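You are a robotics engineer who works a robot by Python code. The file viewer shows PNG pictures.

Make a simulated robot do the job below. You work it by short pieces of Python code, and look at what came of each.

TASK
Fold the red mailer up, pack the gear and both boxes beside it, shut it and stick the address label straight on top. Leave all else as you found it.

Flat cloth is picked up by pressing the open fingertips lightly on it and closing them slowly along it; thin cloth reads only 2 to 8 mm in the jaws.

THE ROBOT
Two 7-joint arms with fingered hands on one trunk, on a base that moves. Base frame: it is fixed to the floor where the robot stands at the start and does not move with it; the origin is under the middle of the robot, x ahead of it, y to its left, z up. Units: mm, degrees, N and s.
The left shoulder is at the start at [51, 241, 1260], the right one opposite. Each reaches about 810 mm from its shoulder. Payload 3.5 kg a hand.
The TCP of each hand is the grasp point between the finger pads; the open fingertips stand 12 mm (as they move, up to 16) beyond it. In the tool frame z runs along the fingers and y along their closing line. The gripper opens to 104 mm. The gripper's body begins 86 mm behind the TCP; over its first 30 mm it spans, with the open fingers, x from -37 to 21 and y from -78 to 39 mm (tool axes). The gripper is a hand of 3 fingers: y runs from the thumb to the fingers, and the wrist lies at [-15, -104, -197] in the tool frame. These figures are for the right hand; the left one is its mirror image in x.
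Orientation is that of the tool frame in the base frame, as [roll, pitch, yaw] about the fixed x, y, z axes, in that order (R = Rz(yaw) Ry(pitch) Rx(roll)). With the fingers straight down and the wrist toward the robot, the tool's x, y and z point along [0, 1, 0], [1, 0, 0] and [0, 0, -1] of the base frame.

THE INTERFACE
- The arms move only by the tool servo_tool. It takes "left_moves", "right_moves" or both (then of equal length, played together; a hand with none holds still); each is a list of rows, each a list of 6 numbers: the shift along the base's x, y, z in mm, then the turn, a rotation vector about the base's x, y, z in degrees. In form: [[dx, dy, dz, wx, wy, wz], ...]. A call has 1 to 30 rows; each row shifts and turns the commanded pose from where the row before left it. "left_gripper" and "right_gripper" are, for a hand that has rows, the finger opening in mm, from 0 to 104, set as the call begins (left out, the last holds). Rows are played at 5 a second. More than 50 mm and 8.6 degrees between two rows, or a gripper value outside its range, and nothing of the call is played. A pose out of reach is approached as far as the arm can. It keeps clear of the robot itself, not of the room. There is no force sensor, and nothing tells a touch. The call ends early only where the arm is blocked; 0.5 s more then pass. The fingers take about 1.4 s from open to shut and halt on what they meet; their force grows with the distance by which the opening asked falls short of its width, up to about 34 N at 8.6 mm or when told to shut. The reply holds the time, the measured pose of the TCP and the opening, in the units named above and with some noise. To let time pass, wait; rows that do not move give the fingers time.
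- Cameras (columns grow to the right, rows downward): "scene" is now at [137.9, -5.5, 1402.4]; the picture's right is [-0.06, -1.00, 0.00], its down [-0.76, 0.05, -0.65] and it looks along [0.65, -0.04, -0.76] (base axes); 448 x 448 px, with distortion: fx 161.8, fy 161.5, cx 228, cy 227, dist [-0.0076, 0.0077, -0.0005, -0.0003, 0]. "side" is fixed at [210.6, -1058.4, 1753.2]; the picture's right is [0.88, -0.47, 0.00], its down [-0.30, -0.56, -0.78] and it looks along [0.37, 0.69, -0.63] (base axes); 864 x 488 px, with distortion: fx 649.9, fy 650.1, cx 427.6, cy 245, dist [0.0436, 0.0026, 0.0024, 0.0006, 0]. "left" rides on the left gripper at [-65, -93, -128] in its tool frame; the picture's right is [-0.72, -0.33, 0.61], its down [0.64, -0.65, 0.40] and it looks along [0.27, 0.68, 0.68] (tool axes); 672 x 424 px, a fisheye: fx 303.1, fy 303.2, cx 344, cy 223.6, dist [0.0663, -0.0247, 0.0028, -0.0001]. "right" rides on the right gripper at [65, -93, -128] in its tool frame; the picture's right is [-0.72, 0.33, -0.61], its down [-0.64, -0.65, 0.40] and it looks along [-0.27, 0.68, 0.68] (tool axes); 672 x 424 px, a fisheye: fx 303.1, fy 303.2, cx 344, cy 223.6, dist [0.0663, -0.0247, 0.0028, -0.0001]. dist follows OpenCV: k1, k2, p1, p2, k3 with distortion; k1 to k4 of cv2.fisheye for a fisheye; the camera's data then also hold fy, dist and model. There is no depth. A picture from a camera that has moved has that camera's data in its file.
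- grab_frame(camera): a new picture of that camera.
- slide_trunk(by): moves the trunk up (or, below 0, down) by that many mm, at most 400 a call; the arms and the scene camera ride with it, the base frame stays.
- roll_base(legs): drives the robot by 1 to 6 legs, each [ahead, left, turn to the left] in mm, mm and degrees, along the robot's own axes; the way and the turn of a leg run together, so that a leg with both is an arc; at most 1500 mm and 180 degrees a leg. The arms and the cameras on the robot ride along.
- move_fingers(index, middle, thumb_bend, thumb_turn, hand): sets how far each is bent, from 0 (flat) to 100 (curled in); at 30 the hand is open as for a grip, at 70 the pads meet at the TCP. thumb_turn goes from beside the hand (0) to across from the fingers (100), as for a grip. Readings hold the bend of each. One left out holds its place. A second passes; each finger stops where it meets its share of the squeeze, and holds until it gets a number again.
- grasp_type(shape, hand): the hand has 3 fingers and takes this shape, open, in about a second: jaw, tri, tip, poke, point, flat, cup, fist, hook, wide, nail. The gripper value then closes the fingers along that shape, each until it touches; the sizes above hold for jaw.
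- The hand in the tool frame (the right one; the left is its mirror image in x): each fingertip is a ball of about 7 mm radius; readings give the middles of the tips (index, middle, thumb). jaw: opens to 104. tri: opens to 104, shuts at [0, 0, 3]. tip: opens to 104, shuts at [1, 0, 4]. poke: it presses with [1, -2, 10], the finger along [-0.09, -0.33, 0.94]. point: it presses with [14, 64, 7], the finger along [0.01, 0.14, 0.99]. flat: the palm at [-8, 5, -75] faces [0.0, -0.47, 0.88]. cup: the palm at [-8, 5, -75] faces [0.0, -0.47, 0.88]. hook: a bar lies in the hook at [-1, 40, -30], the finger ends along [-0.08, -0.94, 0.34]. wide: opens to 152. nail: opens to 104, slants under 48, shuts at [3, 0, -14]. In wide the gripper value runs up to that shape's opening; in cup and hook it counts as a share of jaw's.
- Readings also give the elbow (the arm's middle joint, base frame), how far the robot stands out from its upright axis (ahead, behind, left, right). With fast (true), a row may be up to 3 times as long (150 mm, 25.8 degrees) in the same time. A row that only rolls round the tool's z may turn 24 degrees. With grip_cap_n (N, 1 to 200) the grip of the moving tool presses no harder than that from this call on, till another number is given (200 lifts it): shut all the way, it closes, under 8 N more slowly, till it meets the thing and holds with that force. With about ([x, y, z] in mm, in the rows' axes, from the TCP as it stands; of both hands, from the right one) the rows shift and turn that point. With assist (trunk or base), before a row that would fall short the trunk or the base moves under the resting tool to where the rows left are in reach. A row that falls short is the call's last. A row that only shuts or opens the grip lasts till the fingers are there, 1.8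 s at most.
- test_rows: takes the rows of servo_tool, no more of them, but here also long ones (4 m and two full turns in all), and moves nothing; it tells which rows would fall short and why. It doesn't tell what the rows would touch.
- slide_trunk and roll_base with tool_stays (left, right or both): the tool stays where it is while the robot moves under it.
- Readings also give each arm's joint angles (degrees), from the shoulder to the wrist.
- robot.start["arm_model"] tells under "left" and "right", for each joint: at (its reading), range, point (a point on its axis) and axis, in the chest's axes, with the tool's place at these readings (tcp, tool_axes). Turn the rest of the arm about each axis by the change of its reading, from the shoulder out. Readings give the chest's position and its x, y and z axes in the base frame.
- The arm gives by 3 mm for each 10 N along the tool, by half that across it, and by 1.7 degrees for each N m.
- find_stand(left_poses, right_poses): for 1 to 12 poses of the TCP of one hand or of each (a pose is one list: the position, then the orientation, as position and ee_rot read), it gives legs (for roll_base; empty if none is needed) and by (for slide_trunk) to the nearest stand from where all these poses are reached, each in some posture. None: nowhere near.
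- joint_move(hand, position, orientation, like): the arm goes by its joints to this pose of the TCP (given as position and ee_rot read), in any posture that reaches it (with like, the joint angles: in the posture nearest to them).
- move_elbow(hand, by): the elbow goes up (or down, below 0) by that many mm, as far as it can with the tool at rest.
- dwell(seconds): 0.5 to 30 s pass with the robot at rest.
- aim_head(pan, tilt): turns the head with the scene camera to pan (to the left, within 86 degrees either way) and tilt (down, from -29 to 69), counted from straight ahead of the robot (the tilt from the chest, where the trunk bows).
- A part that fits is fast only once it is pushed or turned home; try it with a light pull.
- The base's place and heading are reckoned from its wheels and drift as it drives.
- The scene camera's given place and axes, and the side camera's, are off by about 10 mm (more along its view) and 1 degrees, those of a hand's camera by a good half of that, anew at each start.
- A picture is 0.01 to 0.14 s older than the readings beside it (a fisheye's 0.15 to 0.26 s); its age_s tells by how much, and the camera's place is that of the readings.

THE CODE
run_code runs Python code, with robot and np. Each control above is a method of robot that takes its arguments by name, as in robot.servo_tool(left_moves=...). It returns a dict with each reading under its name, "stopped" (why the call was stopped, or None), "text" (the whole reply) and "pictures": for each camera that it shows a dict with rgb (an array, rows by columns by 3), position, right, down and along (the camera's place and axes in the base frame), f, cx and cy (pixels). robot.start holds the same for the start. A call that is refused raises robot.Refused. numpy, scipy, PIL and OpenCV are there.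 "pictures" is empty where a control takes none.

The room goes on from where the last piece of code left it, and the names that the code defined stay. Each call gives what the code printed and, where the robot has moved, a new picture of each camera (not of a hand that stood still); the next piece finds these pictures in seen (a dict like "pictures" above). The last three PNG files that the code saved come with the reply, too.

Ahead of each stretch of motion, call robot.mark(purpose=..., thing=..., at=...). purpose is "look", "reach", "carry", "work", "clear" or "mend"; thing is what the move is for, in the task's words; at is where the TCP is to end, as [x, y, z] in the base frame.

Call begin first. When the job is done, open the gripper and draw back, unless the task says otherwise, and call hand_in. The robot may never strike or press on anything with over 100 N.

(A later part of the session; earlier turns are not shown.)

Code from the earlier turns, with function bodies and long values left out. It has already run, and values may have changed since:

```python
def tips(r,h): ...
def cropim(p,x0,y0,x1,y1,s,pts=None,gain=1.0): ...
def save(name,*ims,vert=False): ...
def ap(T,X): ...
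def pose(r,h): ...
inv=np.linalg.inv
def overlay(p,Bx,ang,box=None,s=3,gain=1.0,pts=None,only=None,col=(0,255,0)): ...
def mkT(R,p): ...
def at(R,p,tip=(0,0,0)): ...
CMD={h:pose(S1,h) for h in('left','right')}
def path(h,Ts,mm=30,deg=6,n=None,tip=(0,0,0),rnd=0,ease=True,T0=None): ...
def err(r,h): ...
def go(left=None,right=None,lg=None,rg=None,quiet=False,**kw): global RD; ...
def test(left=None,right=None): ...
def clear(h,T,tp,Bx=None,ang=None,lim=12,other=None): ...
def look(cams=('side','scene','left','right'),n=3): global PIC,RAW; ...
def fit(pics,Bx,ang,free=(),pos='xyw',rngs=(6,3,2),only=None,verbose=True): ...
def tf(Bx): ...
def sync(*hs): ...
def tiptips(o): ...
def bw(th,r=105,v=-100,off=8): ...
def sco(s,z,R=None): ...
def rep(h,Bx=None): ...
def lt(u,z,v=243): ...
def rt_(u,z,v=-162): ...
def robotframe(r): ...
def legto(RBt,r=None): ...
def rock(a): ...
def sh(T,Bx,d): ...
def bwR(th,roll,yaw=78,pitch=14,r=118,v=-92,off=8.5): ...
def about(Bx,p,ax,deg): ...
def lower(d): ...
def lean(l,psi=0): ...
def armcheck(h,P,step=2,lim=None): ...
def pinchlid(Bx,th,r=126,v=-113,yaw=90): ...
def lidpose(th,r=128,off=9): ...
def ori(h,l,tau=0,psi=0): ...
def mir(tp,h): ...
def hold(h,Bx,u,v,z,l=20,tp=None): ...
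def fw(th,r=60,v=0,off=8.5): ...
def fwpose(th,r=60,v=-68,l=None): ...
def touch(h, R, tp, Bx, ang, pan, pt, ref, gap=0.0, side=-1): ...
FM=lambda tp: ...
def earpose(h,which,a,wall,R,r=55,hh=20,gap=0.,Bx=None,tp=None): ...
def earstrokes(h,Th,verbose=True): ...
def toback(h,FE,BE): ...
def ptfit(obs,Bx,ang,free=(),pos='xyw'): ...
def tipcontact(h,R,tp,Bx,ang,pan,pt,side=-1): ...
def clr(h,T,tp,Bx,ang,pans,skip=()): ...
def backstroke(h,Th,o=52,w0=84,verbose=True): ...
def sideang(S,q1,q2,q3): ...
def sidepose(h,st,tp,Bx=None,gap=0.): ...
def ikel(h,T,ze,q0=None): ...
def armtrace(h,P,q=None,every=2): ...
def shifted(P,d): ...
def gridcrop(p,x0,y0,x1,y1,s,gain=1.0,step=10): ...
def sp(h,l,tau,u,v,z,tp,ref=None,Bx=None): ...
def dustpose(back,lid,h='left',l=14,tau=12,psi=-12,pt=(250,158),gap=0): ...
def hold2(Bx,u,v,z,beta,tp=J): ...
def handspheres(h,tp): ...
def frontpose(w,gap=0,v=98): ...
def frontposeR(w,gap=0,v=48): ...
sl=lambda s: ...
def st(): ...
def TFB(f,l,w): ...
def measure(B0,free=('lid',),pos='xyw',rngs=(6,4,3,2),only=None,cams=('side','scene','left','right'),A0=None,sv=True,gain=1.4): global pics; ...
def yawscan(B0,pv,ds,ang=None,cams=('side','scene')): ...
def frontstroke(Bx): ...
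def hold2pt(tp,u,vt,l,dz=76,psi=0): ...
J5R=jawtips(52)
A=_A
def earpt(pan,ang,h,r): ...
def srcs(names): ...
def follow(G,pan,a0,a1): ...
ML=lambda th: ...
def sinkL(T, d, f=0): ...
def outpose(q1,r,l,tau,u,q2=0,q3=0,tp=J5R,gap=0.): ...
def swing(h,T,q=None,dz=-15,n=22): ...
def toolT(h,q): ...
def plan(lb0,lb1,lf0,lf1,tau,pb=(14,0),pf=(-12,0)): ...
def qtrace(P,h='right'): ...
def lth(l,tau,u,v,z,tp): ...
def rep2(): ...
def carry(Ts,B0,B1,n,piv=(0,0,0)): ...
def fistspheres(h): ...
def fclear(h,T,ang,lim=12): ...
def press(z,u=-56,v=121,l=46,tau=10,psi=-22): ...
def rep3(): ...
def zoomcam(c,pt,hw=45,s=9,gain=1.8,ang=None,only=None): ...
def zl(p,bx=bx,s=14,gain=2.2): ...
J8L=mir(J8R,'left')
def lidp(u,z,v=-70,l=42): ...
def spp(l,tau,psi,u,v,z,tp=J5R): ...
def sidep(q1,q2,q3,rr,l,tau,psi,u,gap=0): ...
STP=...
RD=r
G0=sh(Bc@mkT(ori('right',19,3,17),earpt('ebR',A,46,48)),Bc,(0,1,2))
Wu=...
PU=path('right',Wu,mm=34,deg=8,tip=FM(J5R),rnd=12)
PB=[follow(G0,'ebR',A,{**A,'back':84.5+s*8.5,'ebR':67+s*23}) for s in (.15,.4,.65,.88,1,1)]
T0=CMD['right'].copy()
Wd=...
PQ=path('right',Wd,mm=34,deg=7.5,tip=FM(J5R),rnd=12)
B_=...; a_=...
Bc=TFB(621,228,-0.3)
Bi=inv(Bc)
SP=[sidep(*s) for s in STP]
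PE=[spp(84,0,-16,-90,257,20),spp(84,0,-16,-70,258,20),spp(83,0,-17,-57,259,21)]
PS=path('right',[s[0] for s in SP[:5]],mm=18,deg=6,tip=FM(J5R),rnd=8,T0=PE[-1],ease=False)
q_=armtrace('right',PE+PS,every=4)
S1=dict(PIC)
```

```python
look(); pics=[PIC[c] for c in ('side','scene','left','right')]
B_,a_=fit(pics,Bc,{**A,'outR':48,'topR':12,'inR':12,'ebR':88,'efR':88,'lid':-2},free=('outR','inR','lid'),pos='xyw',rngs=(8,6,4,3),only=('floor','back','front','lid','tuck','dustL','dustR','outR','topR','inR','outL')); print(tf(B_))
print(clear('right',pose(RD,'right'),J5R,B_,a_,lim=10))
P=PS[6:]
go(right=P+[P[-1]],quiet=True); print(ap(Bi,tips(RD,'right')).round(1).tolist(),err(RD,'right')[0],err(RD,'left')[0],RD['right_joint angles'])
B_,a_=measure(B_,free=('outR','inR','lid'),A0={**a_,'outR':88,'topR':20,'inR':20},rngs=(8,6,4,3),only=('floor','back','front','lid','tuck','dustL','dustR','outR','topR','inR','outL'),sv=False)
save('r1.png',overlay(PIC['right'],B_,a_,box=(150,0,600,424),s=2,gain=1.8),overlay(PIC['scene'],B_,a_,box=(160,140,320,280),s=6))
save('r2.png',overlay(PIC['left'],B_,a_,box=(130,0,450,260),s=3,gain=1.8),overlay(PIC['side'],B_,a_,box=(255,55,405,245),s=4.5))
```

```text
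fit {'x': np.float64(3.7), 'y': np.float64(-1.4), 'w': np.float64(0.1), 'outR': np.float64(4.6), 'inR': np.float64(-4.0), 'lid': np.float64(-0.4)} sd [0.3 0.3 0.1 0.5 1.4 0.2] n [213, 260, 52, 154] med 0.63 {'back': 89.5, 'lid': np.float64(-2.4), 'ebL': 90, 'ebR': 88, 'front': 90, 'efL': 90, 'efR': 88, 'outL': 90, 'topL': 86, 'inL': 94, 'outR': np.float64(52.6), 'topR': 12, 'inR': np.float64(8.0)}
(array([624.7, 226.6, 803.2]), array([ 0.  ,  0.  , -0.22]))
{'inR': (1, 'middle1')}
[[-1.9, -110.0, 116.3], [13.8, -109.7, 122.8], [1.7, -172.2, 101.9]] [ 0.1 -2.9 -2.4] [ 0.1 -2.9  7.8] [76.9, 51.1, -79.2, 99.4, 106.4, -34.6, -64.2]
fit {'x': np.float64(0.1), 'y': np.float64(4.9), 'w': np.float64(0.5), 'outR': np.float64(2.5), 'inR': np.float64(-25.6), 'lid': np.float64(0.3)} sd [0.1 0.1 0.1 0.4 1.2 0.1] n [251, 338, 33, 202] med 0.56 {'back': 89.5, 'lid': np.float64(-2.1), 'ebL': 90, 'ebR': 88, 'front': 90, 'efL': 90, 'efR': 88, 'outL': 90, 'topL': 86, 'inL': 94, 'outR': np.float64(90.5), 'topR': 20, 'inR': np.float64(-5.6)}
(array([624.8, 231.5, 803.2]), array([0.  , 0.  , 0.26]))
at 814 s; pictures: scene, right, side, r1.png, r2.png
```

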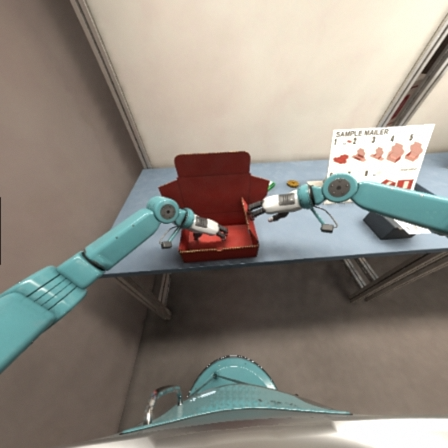

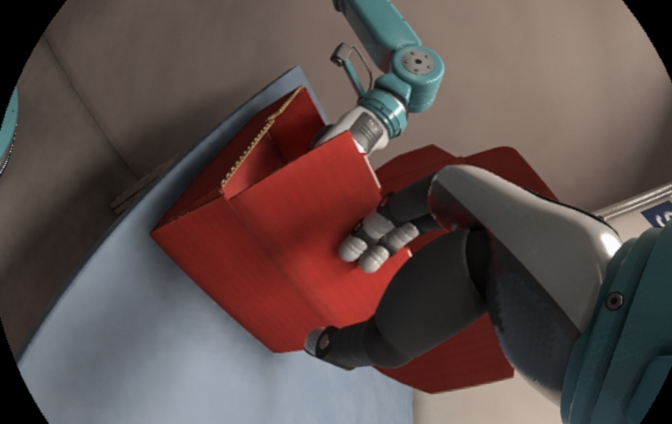

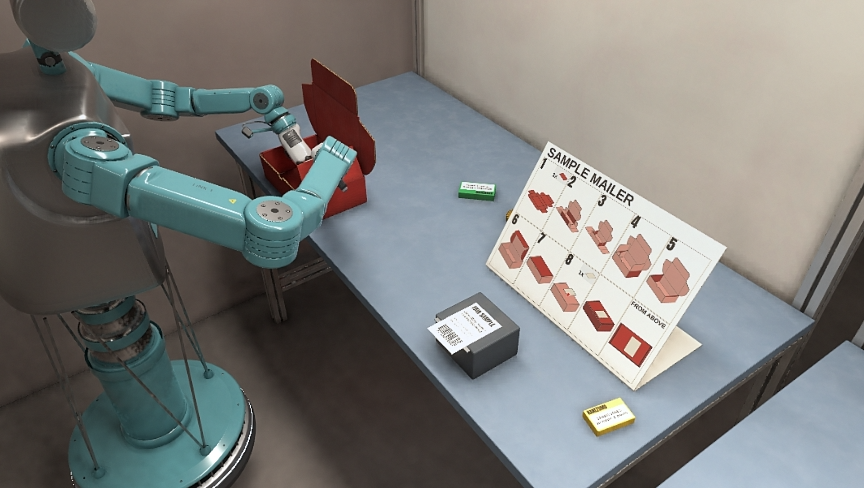

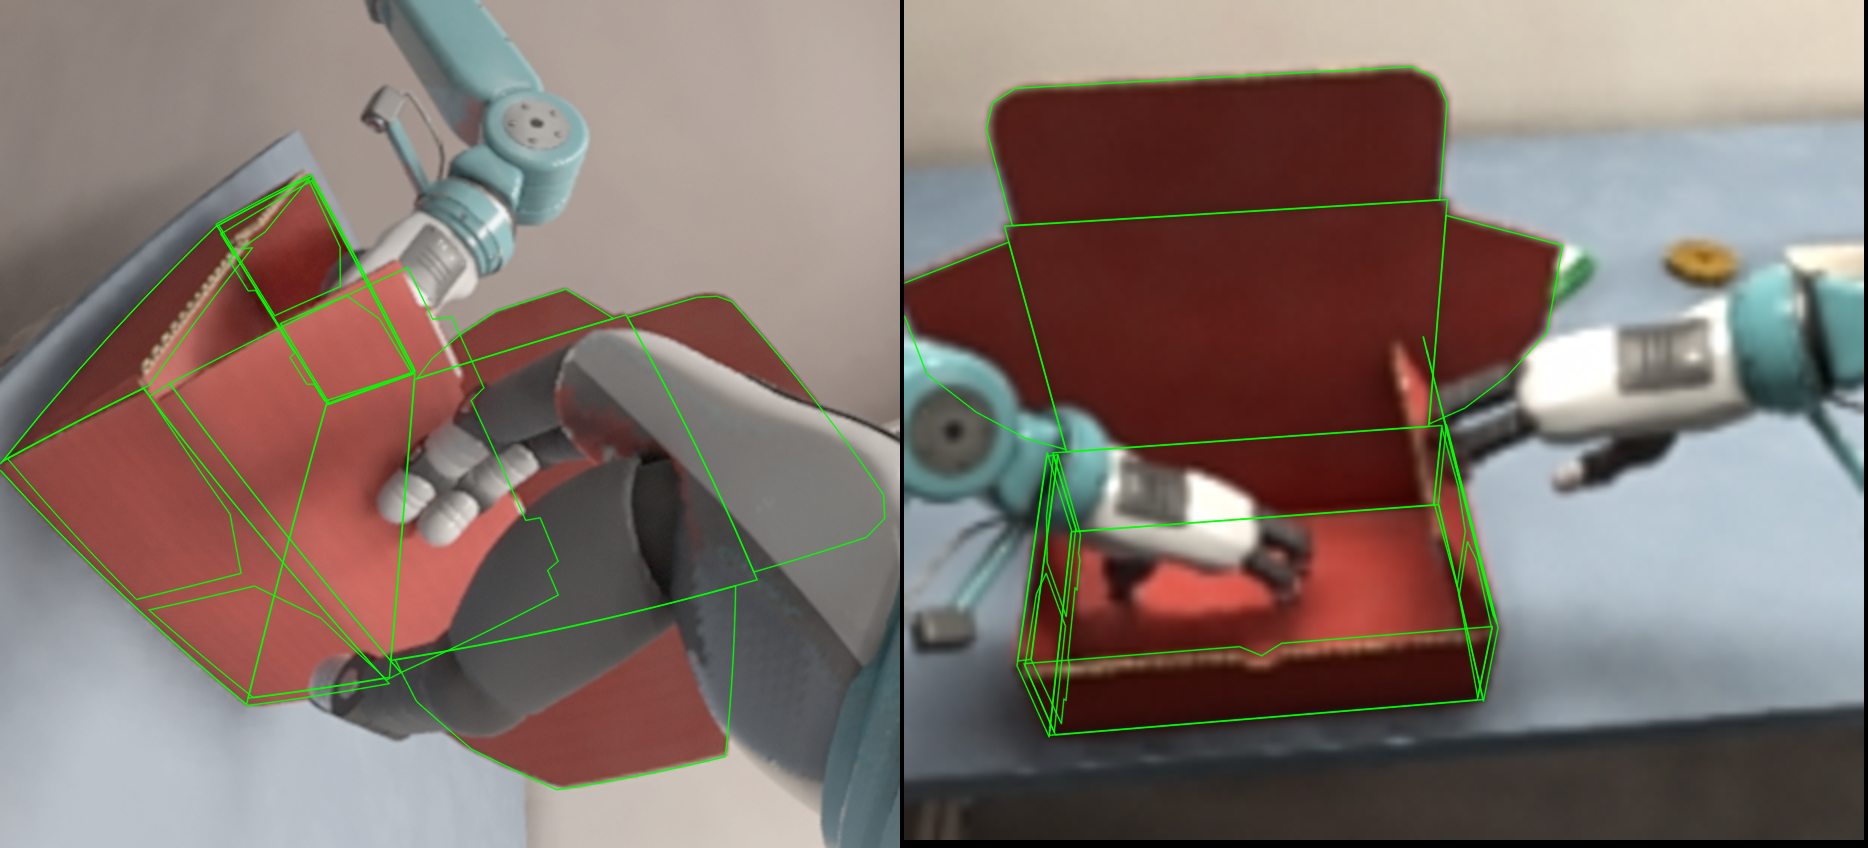

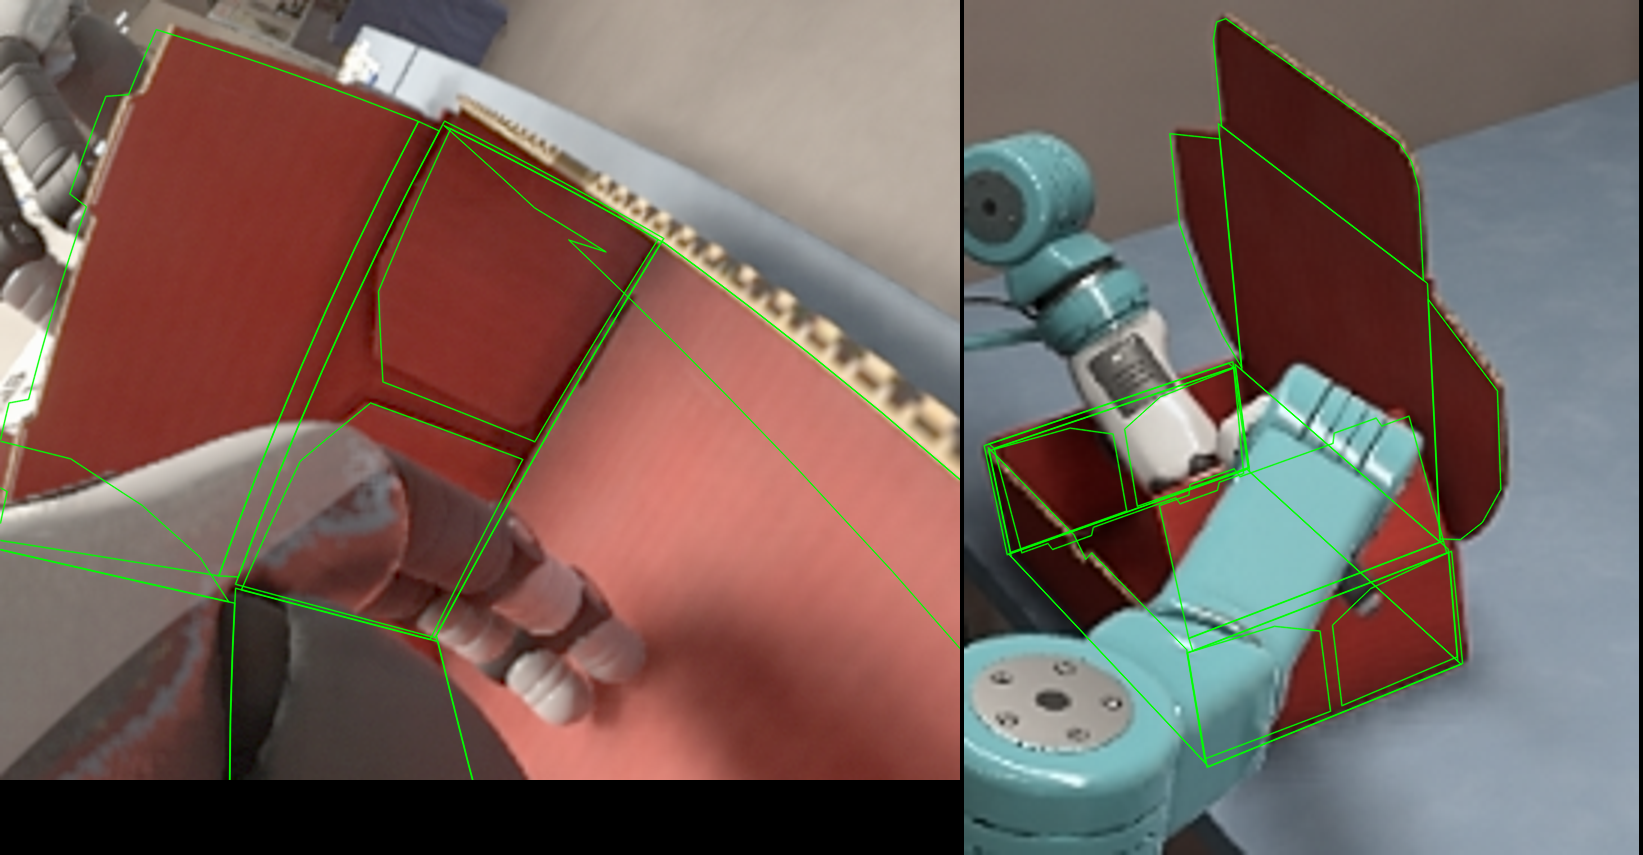

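```python
B2,a2=fit(pics,TFB(623.5,229,0),{**a_,'topR':15,'inR':14,'outR':90,'front':86,'back':87,'lid':0},free=('outR','inR','lid','front','back'),pos='xyw',rngs=(4,3,2,2),only=('floor','back','front','lid','tuck','dustL','dustR','outR','topR','inR','outL')); print(tf(B2))
save('r1.png',overlay(PIC['right'],B2,a2,box=(130,60,420,370),s=3,gain=1.8),overlay(PIC['scene'],B2,a2,box=(160,140,320,280),s=6))
save('r2.png',overlay(PIC['left'],B2,a2,box=(130,0,640,424),s=2.4,gain=1.8))
```

```text
fit {'x': np.float64(1.2), 'y': np.float64(2.5), 'w': np.float64(0.5), 'outR': np.float64(0.9), 'inR': np.float64(-3.3), 'lid': np.float64(1.8), 'front': np.float64(1.6), 'back': np.float64(-0.3)} sd [0.1 0.1 0.1 0.4 1.2 1.1 0.8 0.7] n [234, 305, 19, 194] med 0.38 {'back': np.float64(86.7), 'lid': np.float64(1.8), 'ebL': 90, 'ebR': 88, 'front': np.float64(87.6), 'efL': 90, 'efR': 88, 'outL': 90, 'topL': 86, 'inL': 94, 'outR': np.float64(90.9), 'topR': 15, 'inR': np.float64(10.7)}
(array([624.7, 231.5, 803.2]), array([0.  , 0.  , 0.46]))
at 814 s; pictures: r1.png, r2.png
```

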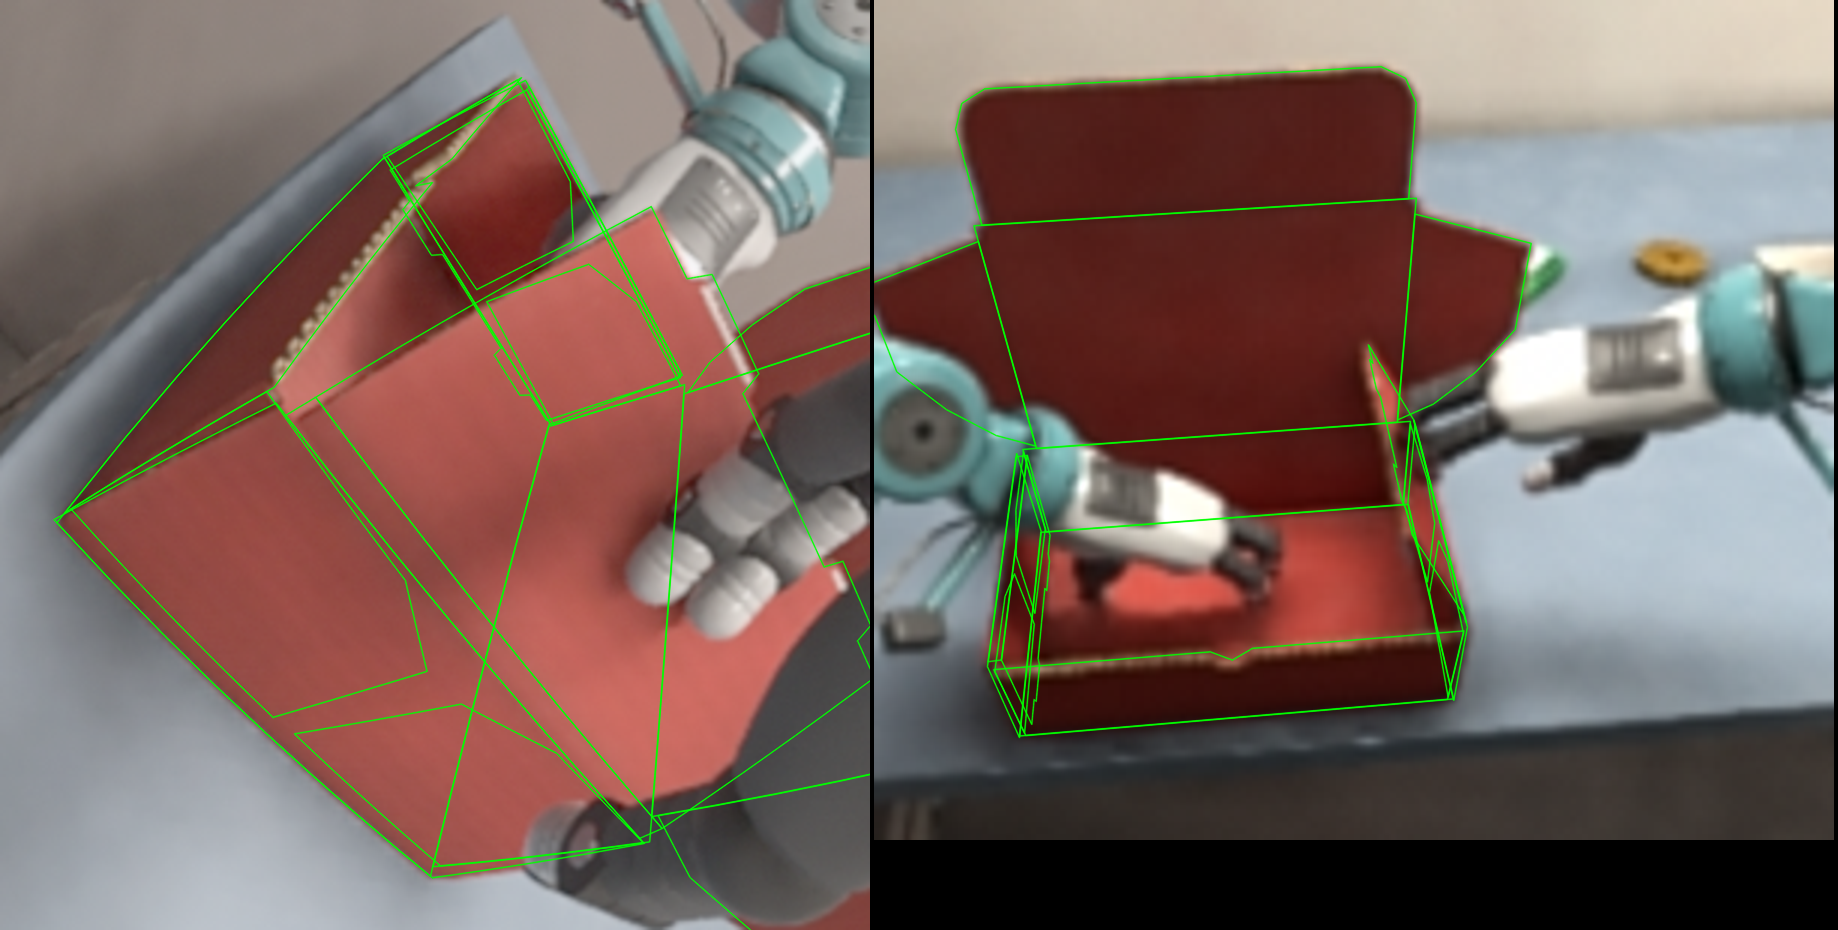

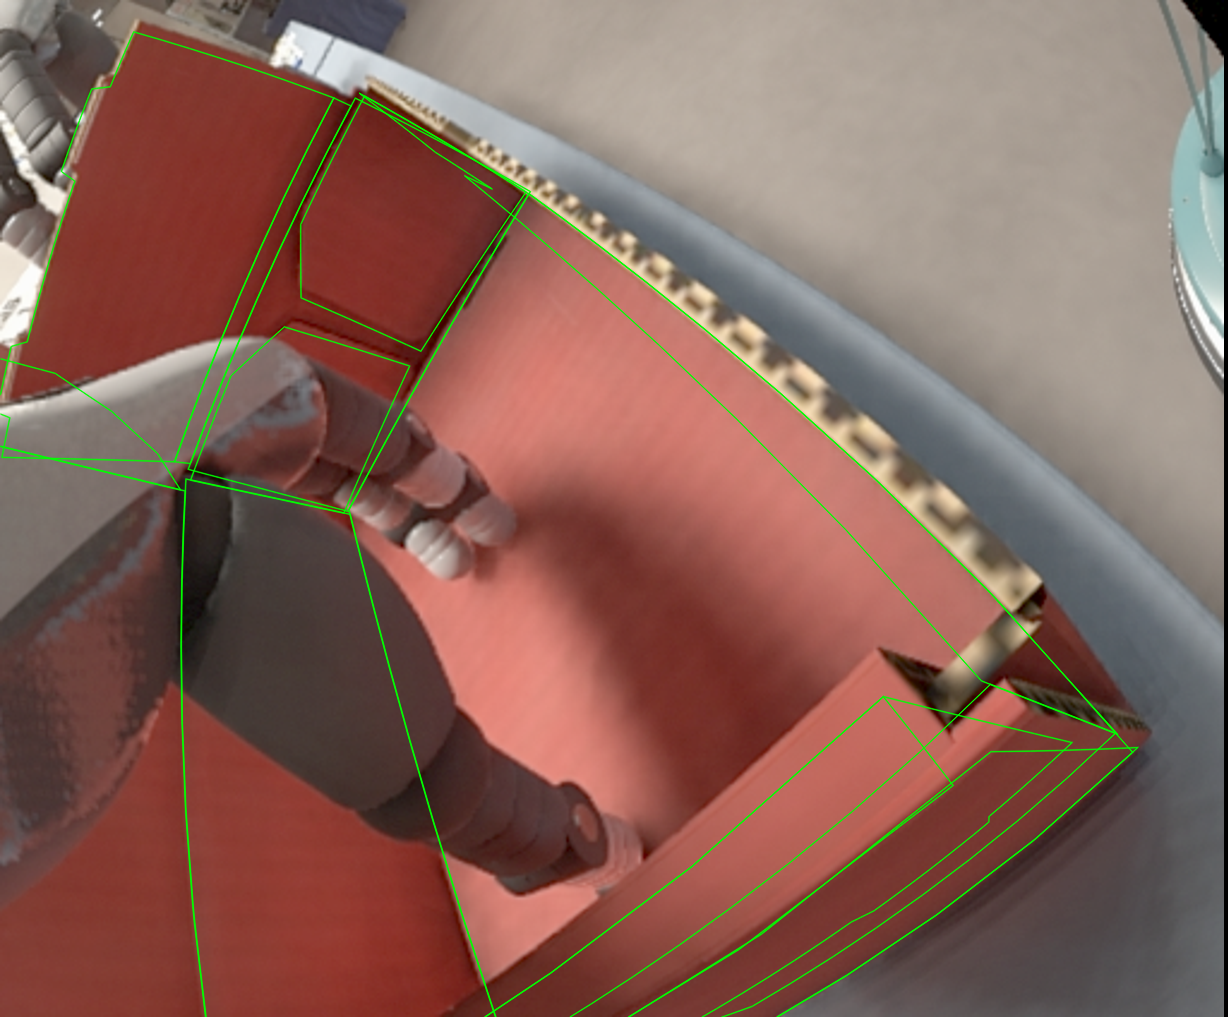

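```python
Bc=TFB(624.7,231.0,0.3); Bi=inv(Bc); A.update(back=87,lid=1.5,front=86.5,outR=90,topR=15,inR=11,ebR=90,efR=90)
def rth(l,tau,u,v,z,tp): return Bc@at(ori('right',l,tau),(u,-v,z),tp[2])
WF=[spp(18,22,-2,7,92,114),spp(15,25,0,6,79,98),spp(13,22,0,6,75,83),spp(12,19,0,6,73,67),rth(9,14,6,137.5,33,J5R)]
PW=path('right',WF,mm=11,deg=5,tip=FM(J5R),rnd=6)
for T in PW: print(ap(Bi@T,J5R).round().astype(int).tolist(),clear('right',T,J5R,None,None,lim=25,other=(pose(RD,'left'),J8L)))
test(right=PW)
robot.mark(purpose='work',thing='right inner wall of the red mailer',at=PW[-1][:3,3].round().tolist())
go(right=PW+[PW[-1]],quiet=True); print(ap(Bi,tips(RD,'right')).round(1).tolist(),err(RD,'right')[0],err(RD,'left')[0],RD['right_opening'])
B_,a_=measure(Bc,free=('inR','lid'),A0={**A,'outR':89,'topR':62,'inR':66},rngs=(8,6,4,3),only=('floor','back','front','lid','tuck','dustL','dustR','outR','topR','inR','outL'),sv=False)
save('r1.png',overlay(PIC['right'],B_,a_,box=(150,0,600,424),s=2,gain=1.8),overlay(PIC['scene'],B_,a_,box=(160,140,320,280),s=6))
save('r2.png',overlay(PIC['left'],B_,a_,box=(130,0,450,260),s=3,gain=1.8))
```

```text
[[-5, -104, 118], [11, -105, 123], [0, -168, 101]] {}
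[[-3, -97, 114], [13, -97, 119], [6, -160, 95]] {}
[[-1, -90, 109], [15, -90, 114], [10, -153, 88]] {}
[[-2, -85, 103], [15, -84, 107], [10, -146, 80]] {}
[[-2, -80, 95], [14, -79, 99], [10, -140, 71]] {}
[[-2, -76, 85], [14, -76, 89], [9, -138, 63]] {}
[[-2, -75, 75], [14, -74, 78], [8, -137, 54]] {}
[[-2, -73, 64], [14, -73, 67], [8, -137, 45]] {'hand': (20, 'middle3/middle1')}
[[-2, -73, 53], [15, -72, 55], [7, -137, 37]] {'hand': (14, 'middle2/middle1')}
[[-2, -73, 47], [15, -72, 49], [6, -138, 33]] {'hand': (12, 'middle2/middle1')}
right every row is in reach
right fingertips at the last pose, as now bent (base frame): [[601.0, 226.0, 848.0], [617.0, 231.0, 851.0], [617.0, 165.0, 834.0]]
[[-0.8, -73.4, 47.8], [14.9, -73.0, 50.1], [6.8, -138.5, 33.0]] [ 0.7 -1.3  0.7] [ 0.  -2.8  7.7] 52.9
fit {'x': np.float64(0.5), 'y': np.float64(0.5), 'w': np.float64(-0.2), 'inR': np.float64(24.6), 'lid': np.float64(0.3)} sd [0.2 0.1 0.1 1.9 0.1] n [184, 295, 46, 179] med 0.67 {'back': 87, 'lid': np.float64(1.8), 'ebL': 90, 'ebR': 90, 'front': 86.5, 'efL': 90, 'efR': 90, 'outL': 90, 'topL': 86, 'inL': 94, 'outR': 89, 'topR': 62, 'inR': np.float64(90.6)}
(array([625.2, 231.5, 803.2]), array([0.  , 0.  , 0.09]))
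at 817 s; pictures: scene, right, side, r1.png, r2.png
```

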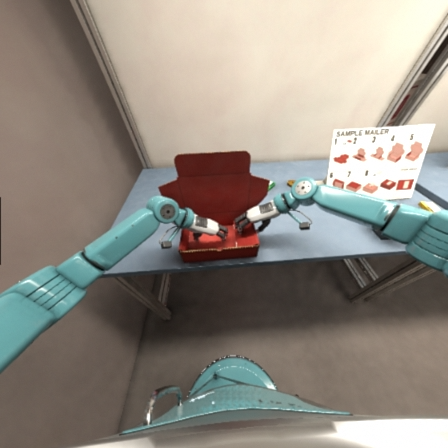

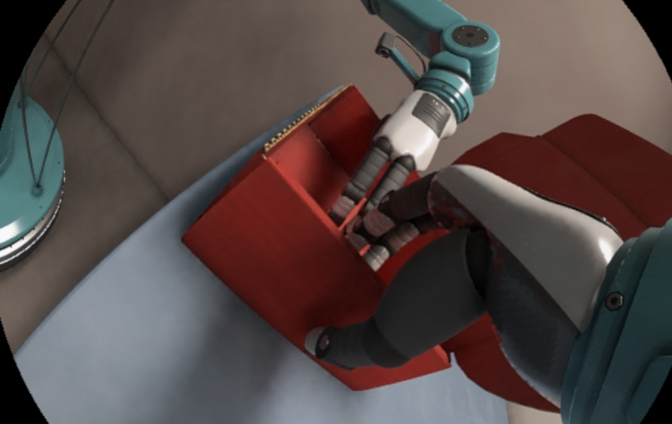

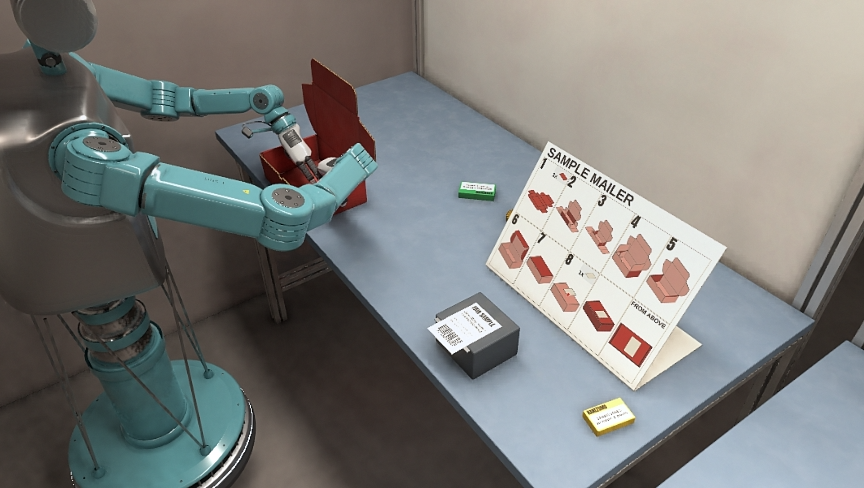

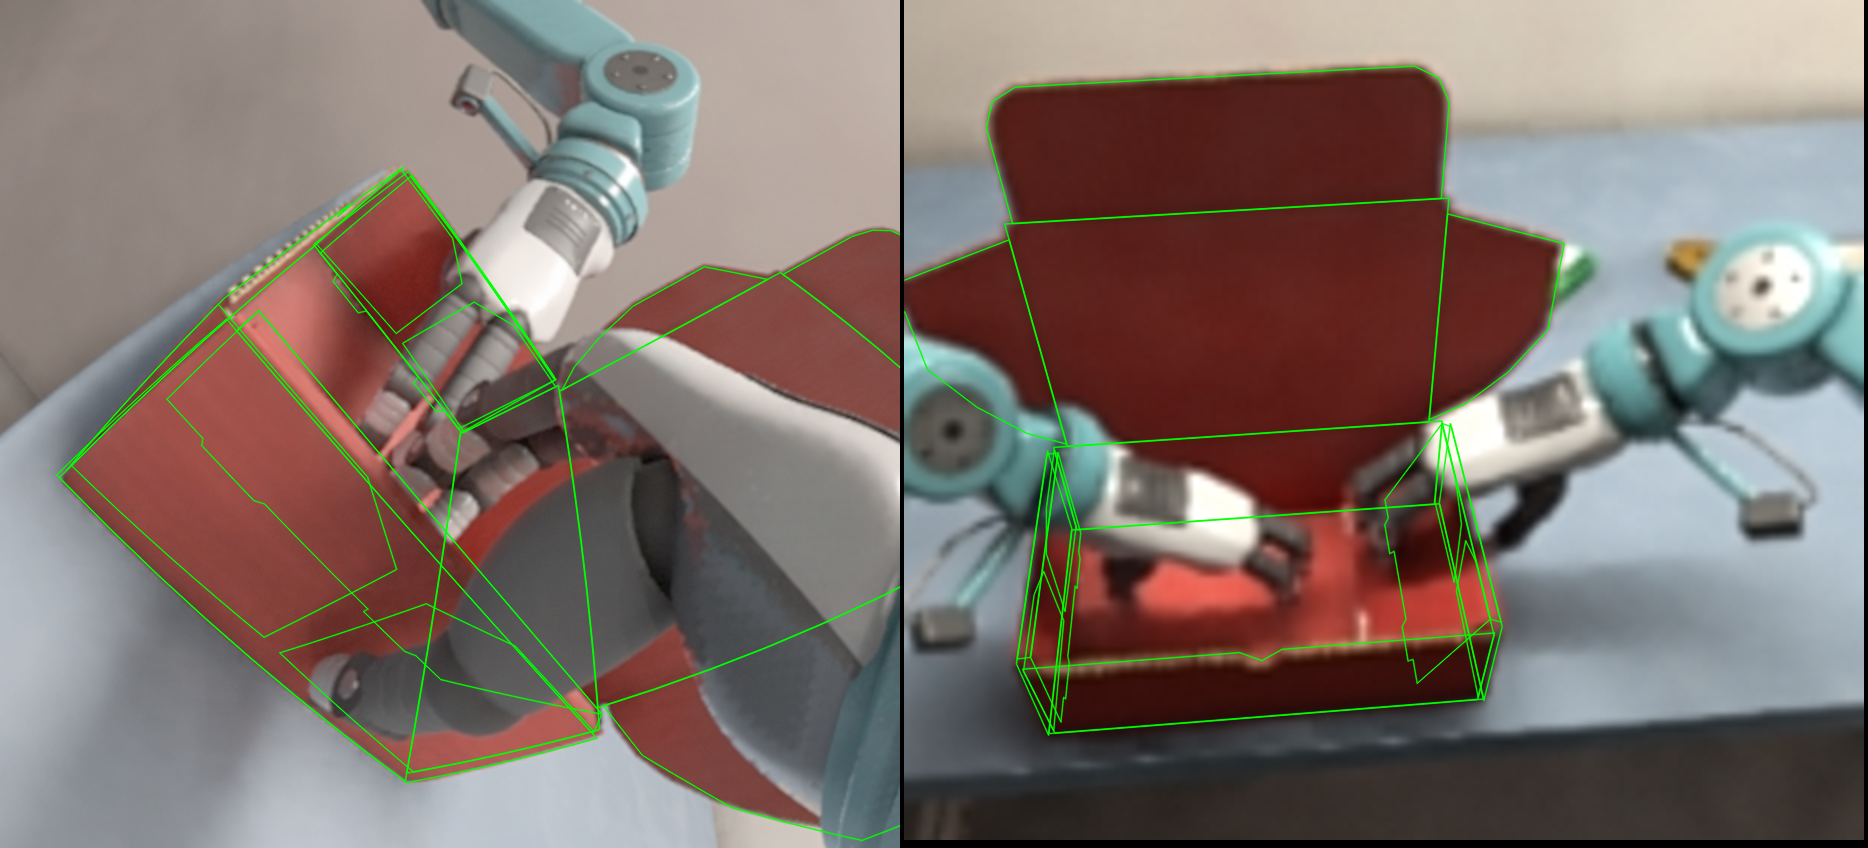

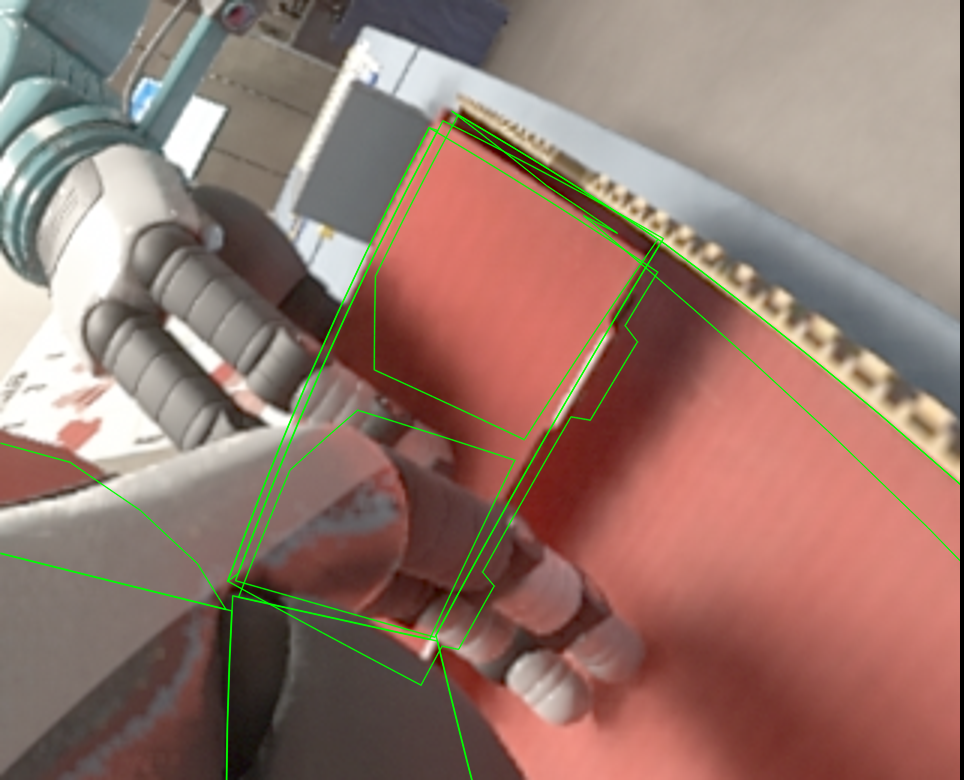

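```python
Bc=TFB(625,231.3,0.2); Bi=inv(Bc)
PINR=Bc@mkT(ori('right',5,5),(4,-123,30))
P=path('right',[PINR],n=4,ease=False)
def repR(): print(RD['clock'],'open',RD['right_opening'],RD['right_bend'],'R',ap(Bi,tips(RD,'right')).round(1).tolist(),err(RD,'right')[0],'L',err(RD,'left')[0])
go(right=P,rg=0,grip_cap_n=20,quiet=True); repR()
go(right=[PINR],rg=0,quiet=True); repR()
RD=robot.dwell(seconds=.6); repR()
A.update(outR=90,topR=58,inR=122)
look()
save('r1.png',overlay(PIC['right'],Bc,A,box=(150,30,520,400),s=2.4,gain=1.8),overlay(PIC['scene'],Bc,A,box=(160,140,320,280),s=6))
save('r2.png',overlay(PIC['left'],Bc,A,box=(200,10,400,210),s=4.5,gain=1.8,only=('floor','inR')),overlay(PIC['left'],Bc,A,box=(200,10,400,210),s=4.5,gain=1.8,only=('tuck',)))
```

```text
817.9 open 39.0 [49.0, 49.0, 62.0, 100.0] R [[-0.4, -89.9, 30.4], [16.0, -90.5, 31.3], [6.0, -143.5, 26.5]] [ 1.5 -1.6  1.5] L [ 0.  -2.7  7.7]
819.1 open 24.8 [52.0, 52.0, 74.0, 100.0] R [[-1.4, -95.0, 27.3], [15.7, -95.2, 29.1], [5.0, -130.3, 25.8]] [ 0.5 -2.7 -1. ] L [ 0.1 -2.9  7.7]
820.1 open 23.7 [53.0, 53.0, 74.0, 100.0] R [[-0.9, -97.8, 27.0], [16.5, -98.4, 29.3], [5.6, -131.1, 26.6]] [ 1.6 -4.3 -1.1] L [ 0.  -2.9  7.7]
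at 820 s; pictures: scene, right, side, r1.png, r2.png
```

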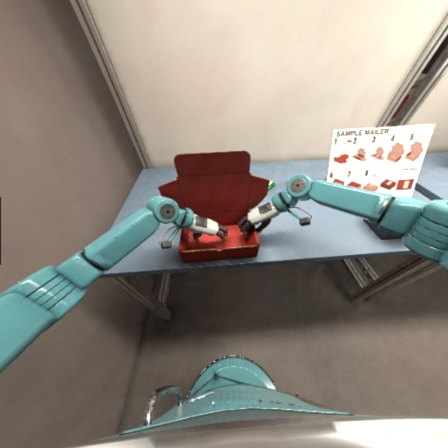

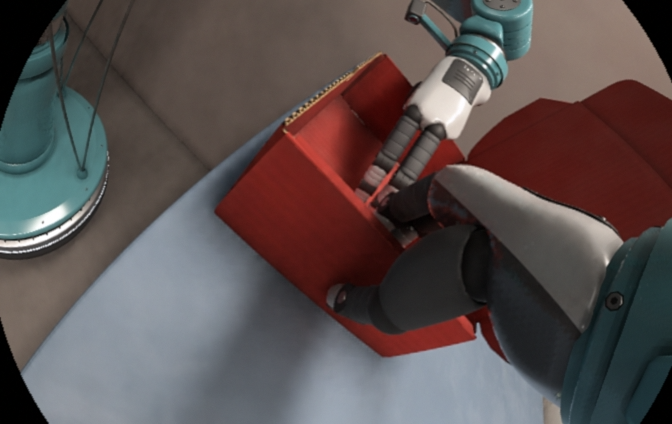

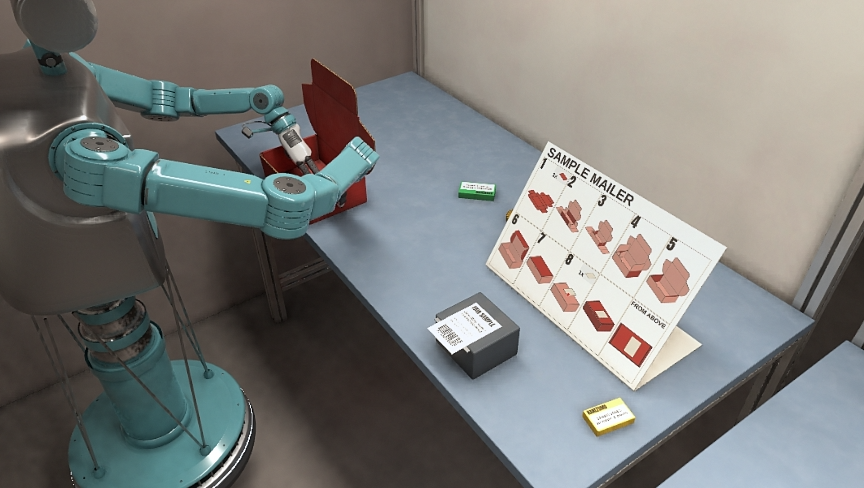

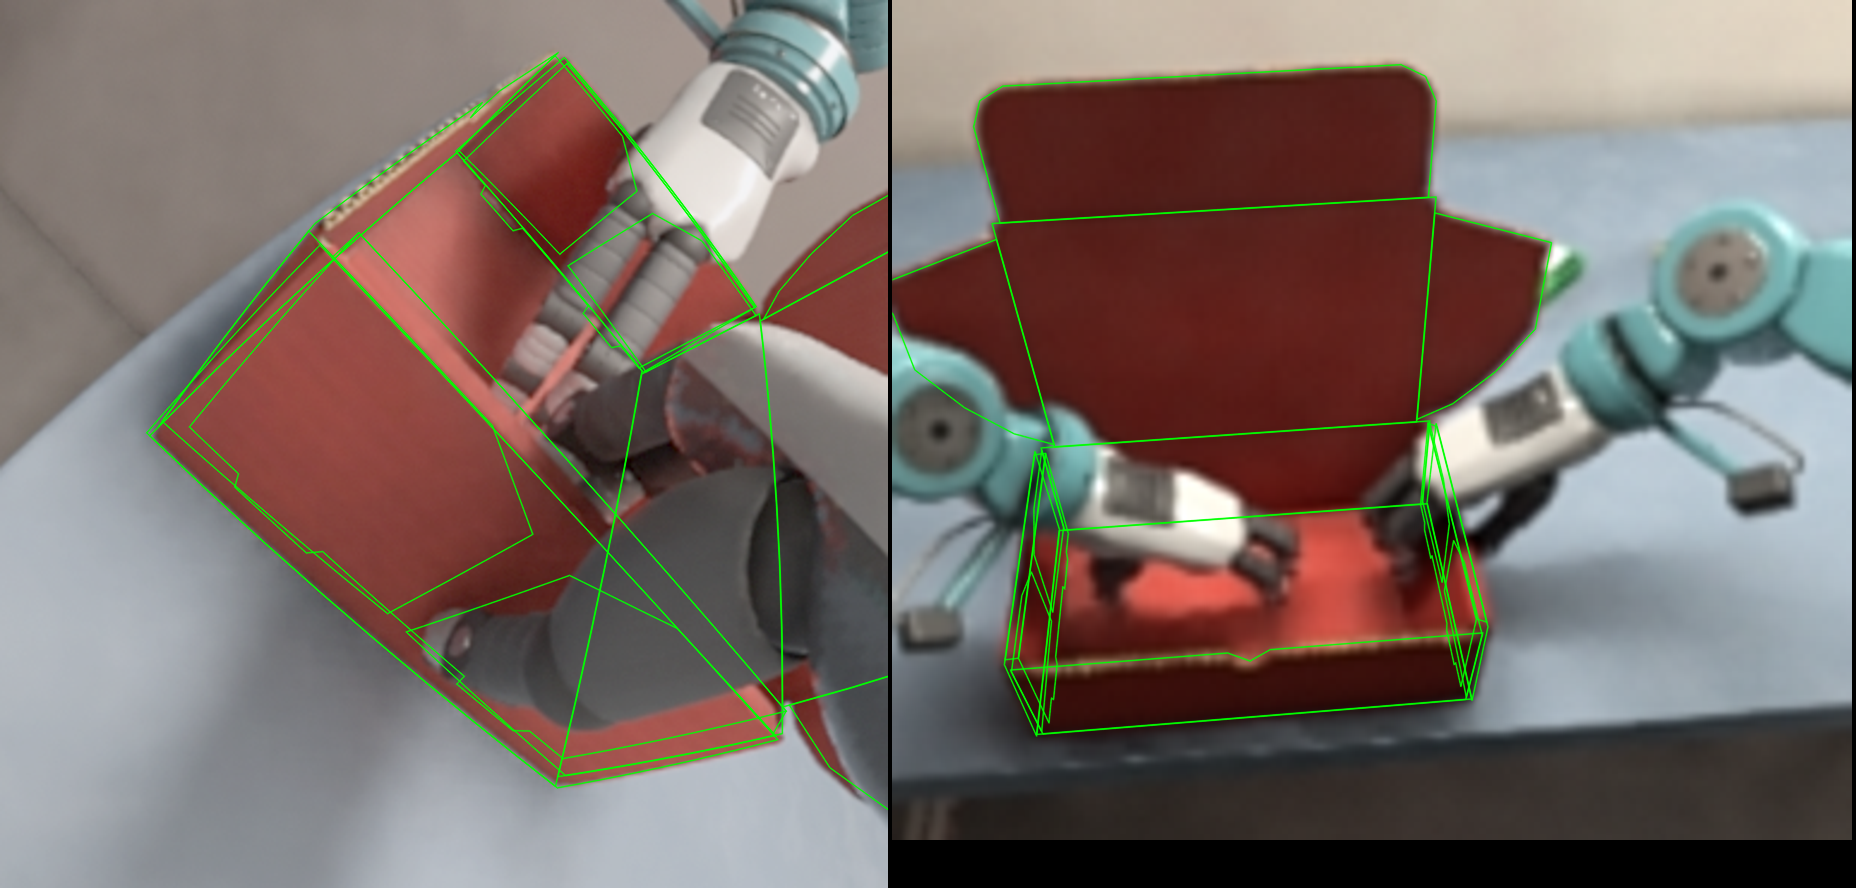

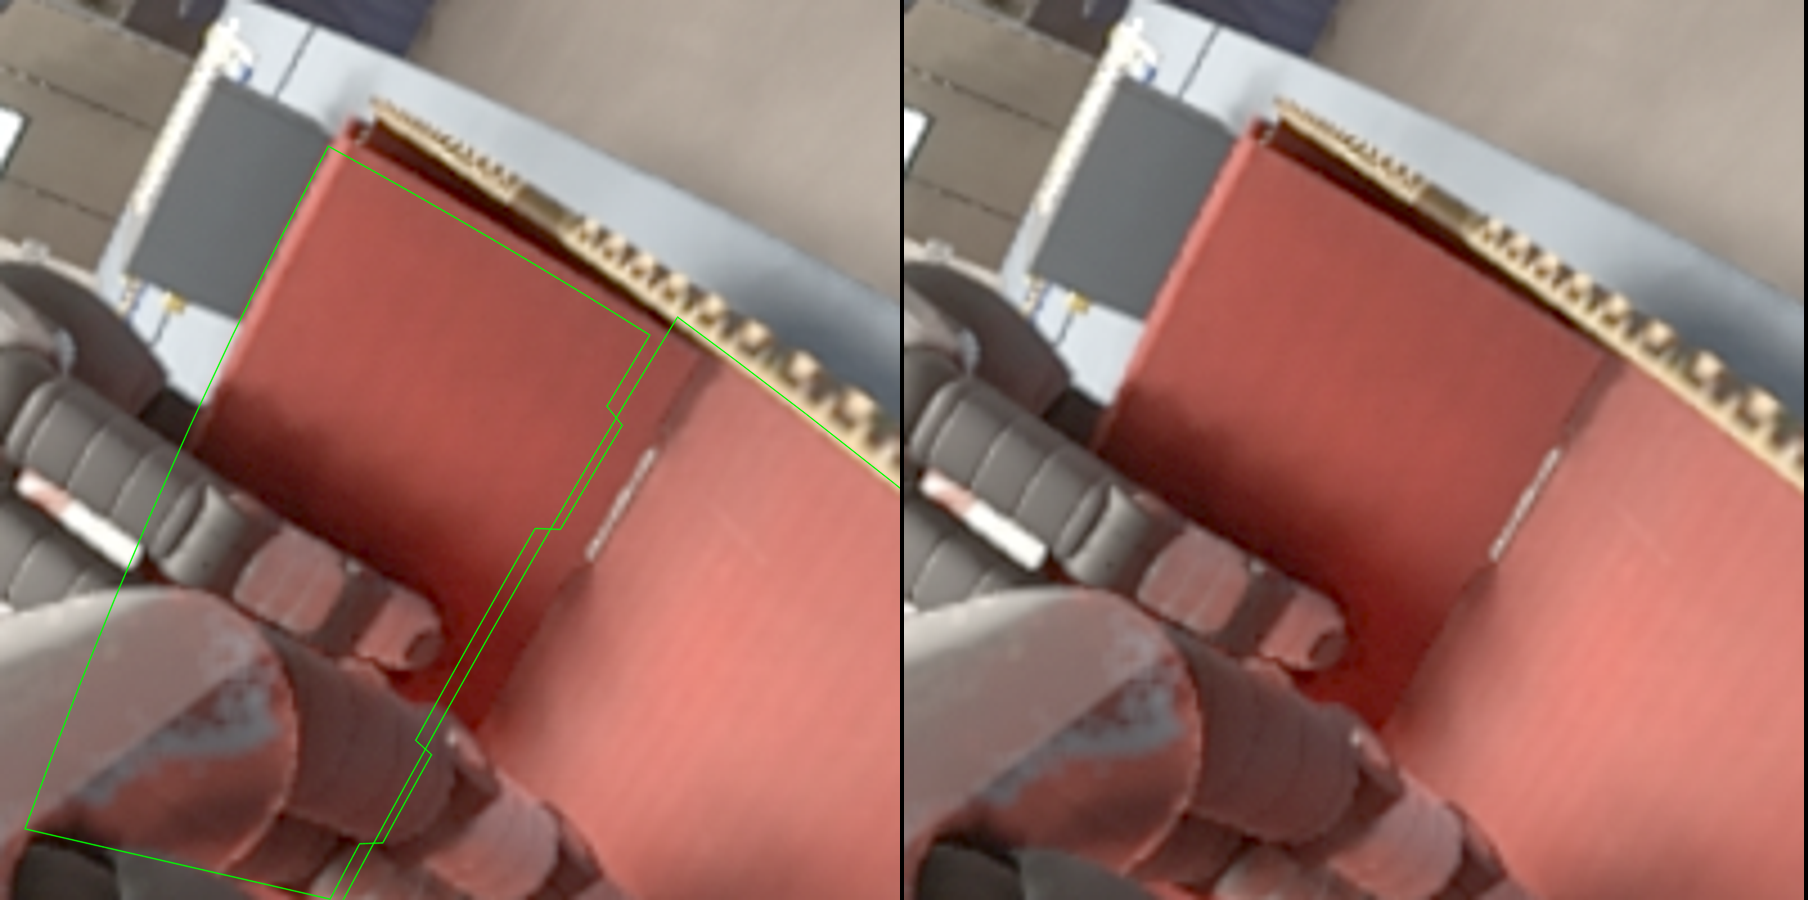

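```python
tR=ap(Bi,tips(RD,'right'))
P=[about(Bc,tR[2],(1,0,0),a)@sh(PINR,Bc,(0,-2*s,0)) for a,s in ((2,.5),(4,1),(6,1))]
print(ap(Bi@P[-1],np.array(RD['right_fingertips'])).round(1))
go(right=P,rg=0,grip_cap_n=200,quiet=True); repR()
go(right=[P[-1]],rg=0,quiet=True); repR()
look()
save('r2.png',overlay(PIC['left'],Bc,A,box=(200,10,400,210),s=4.5,gain=1.8,only=('floor','inR')),overlay(PIC['right'],Bc,A,box=(150,30,520,400),s=2.4,gain=1.8))
```

```text
[[  -1.9  -95.7   31.8]
 [  15.6  -96.6   34.1]
 [   4.5 -128.7   28. ]]
821.0 open 16.4 [60.0, 59.0, 73.0, 100.0] R [[0.5, -110.6, 28.3], [15.4, -110.3, 29.5], [4.6, -127.1, 27.8]] [ 1.5 -5.8 -3.8] L [-0.1 -2.   7.1]
821.5 open 14.3 [59.0, 59.0, 70.0, 100.0] R [[-1.0, -108.0, 27.4], [16.0, -107.5, 29.2], [5.2, -126.4, 26.8]] [ 1.8 -5.2 -3.8] L [-0.1 -2.   7.1]
at 822 s; pictures: scene, right, side, r2.png
```

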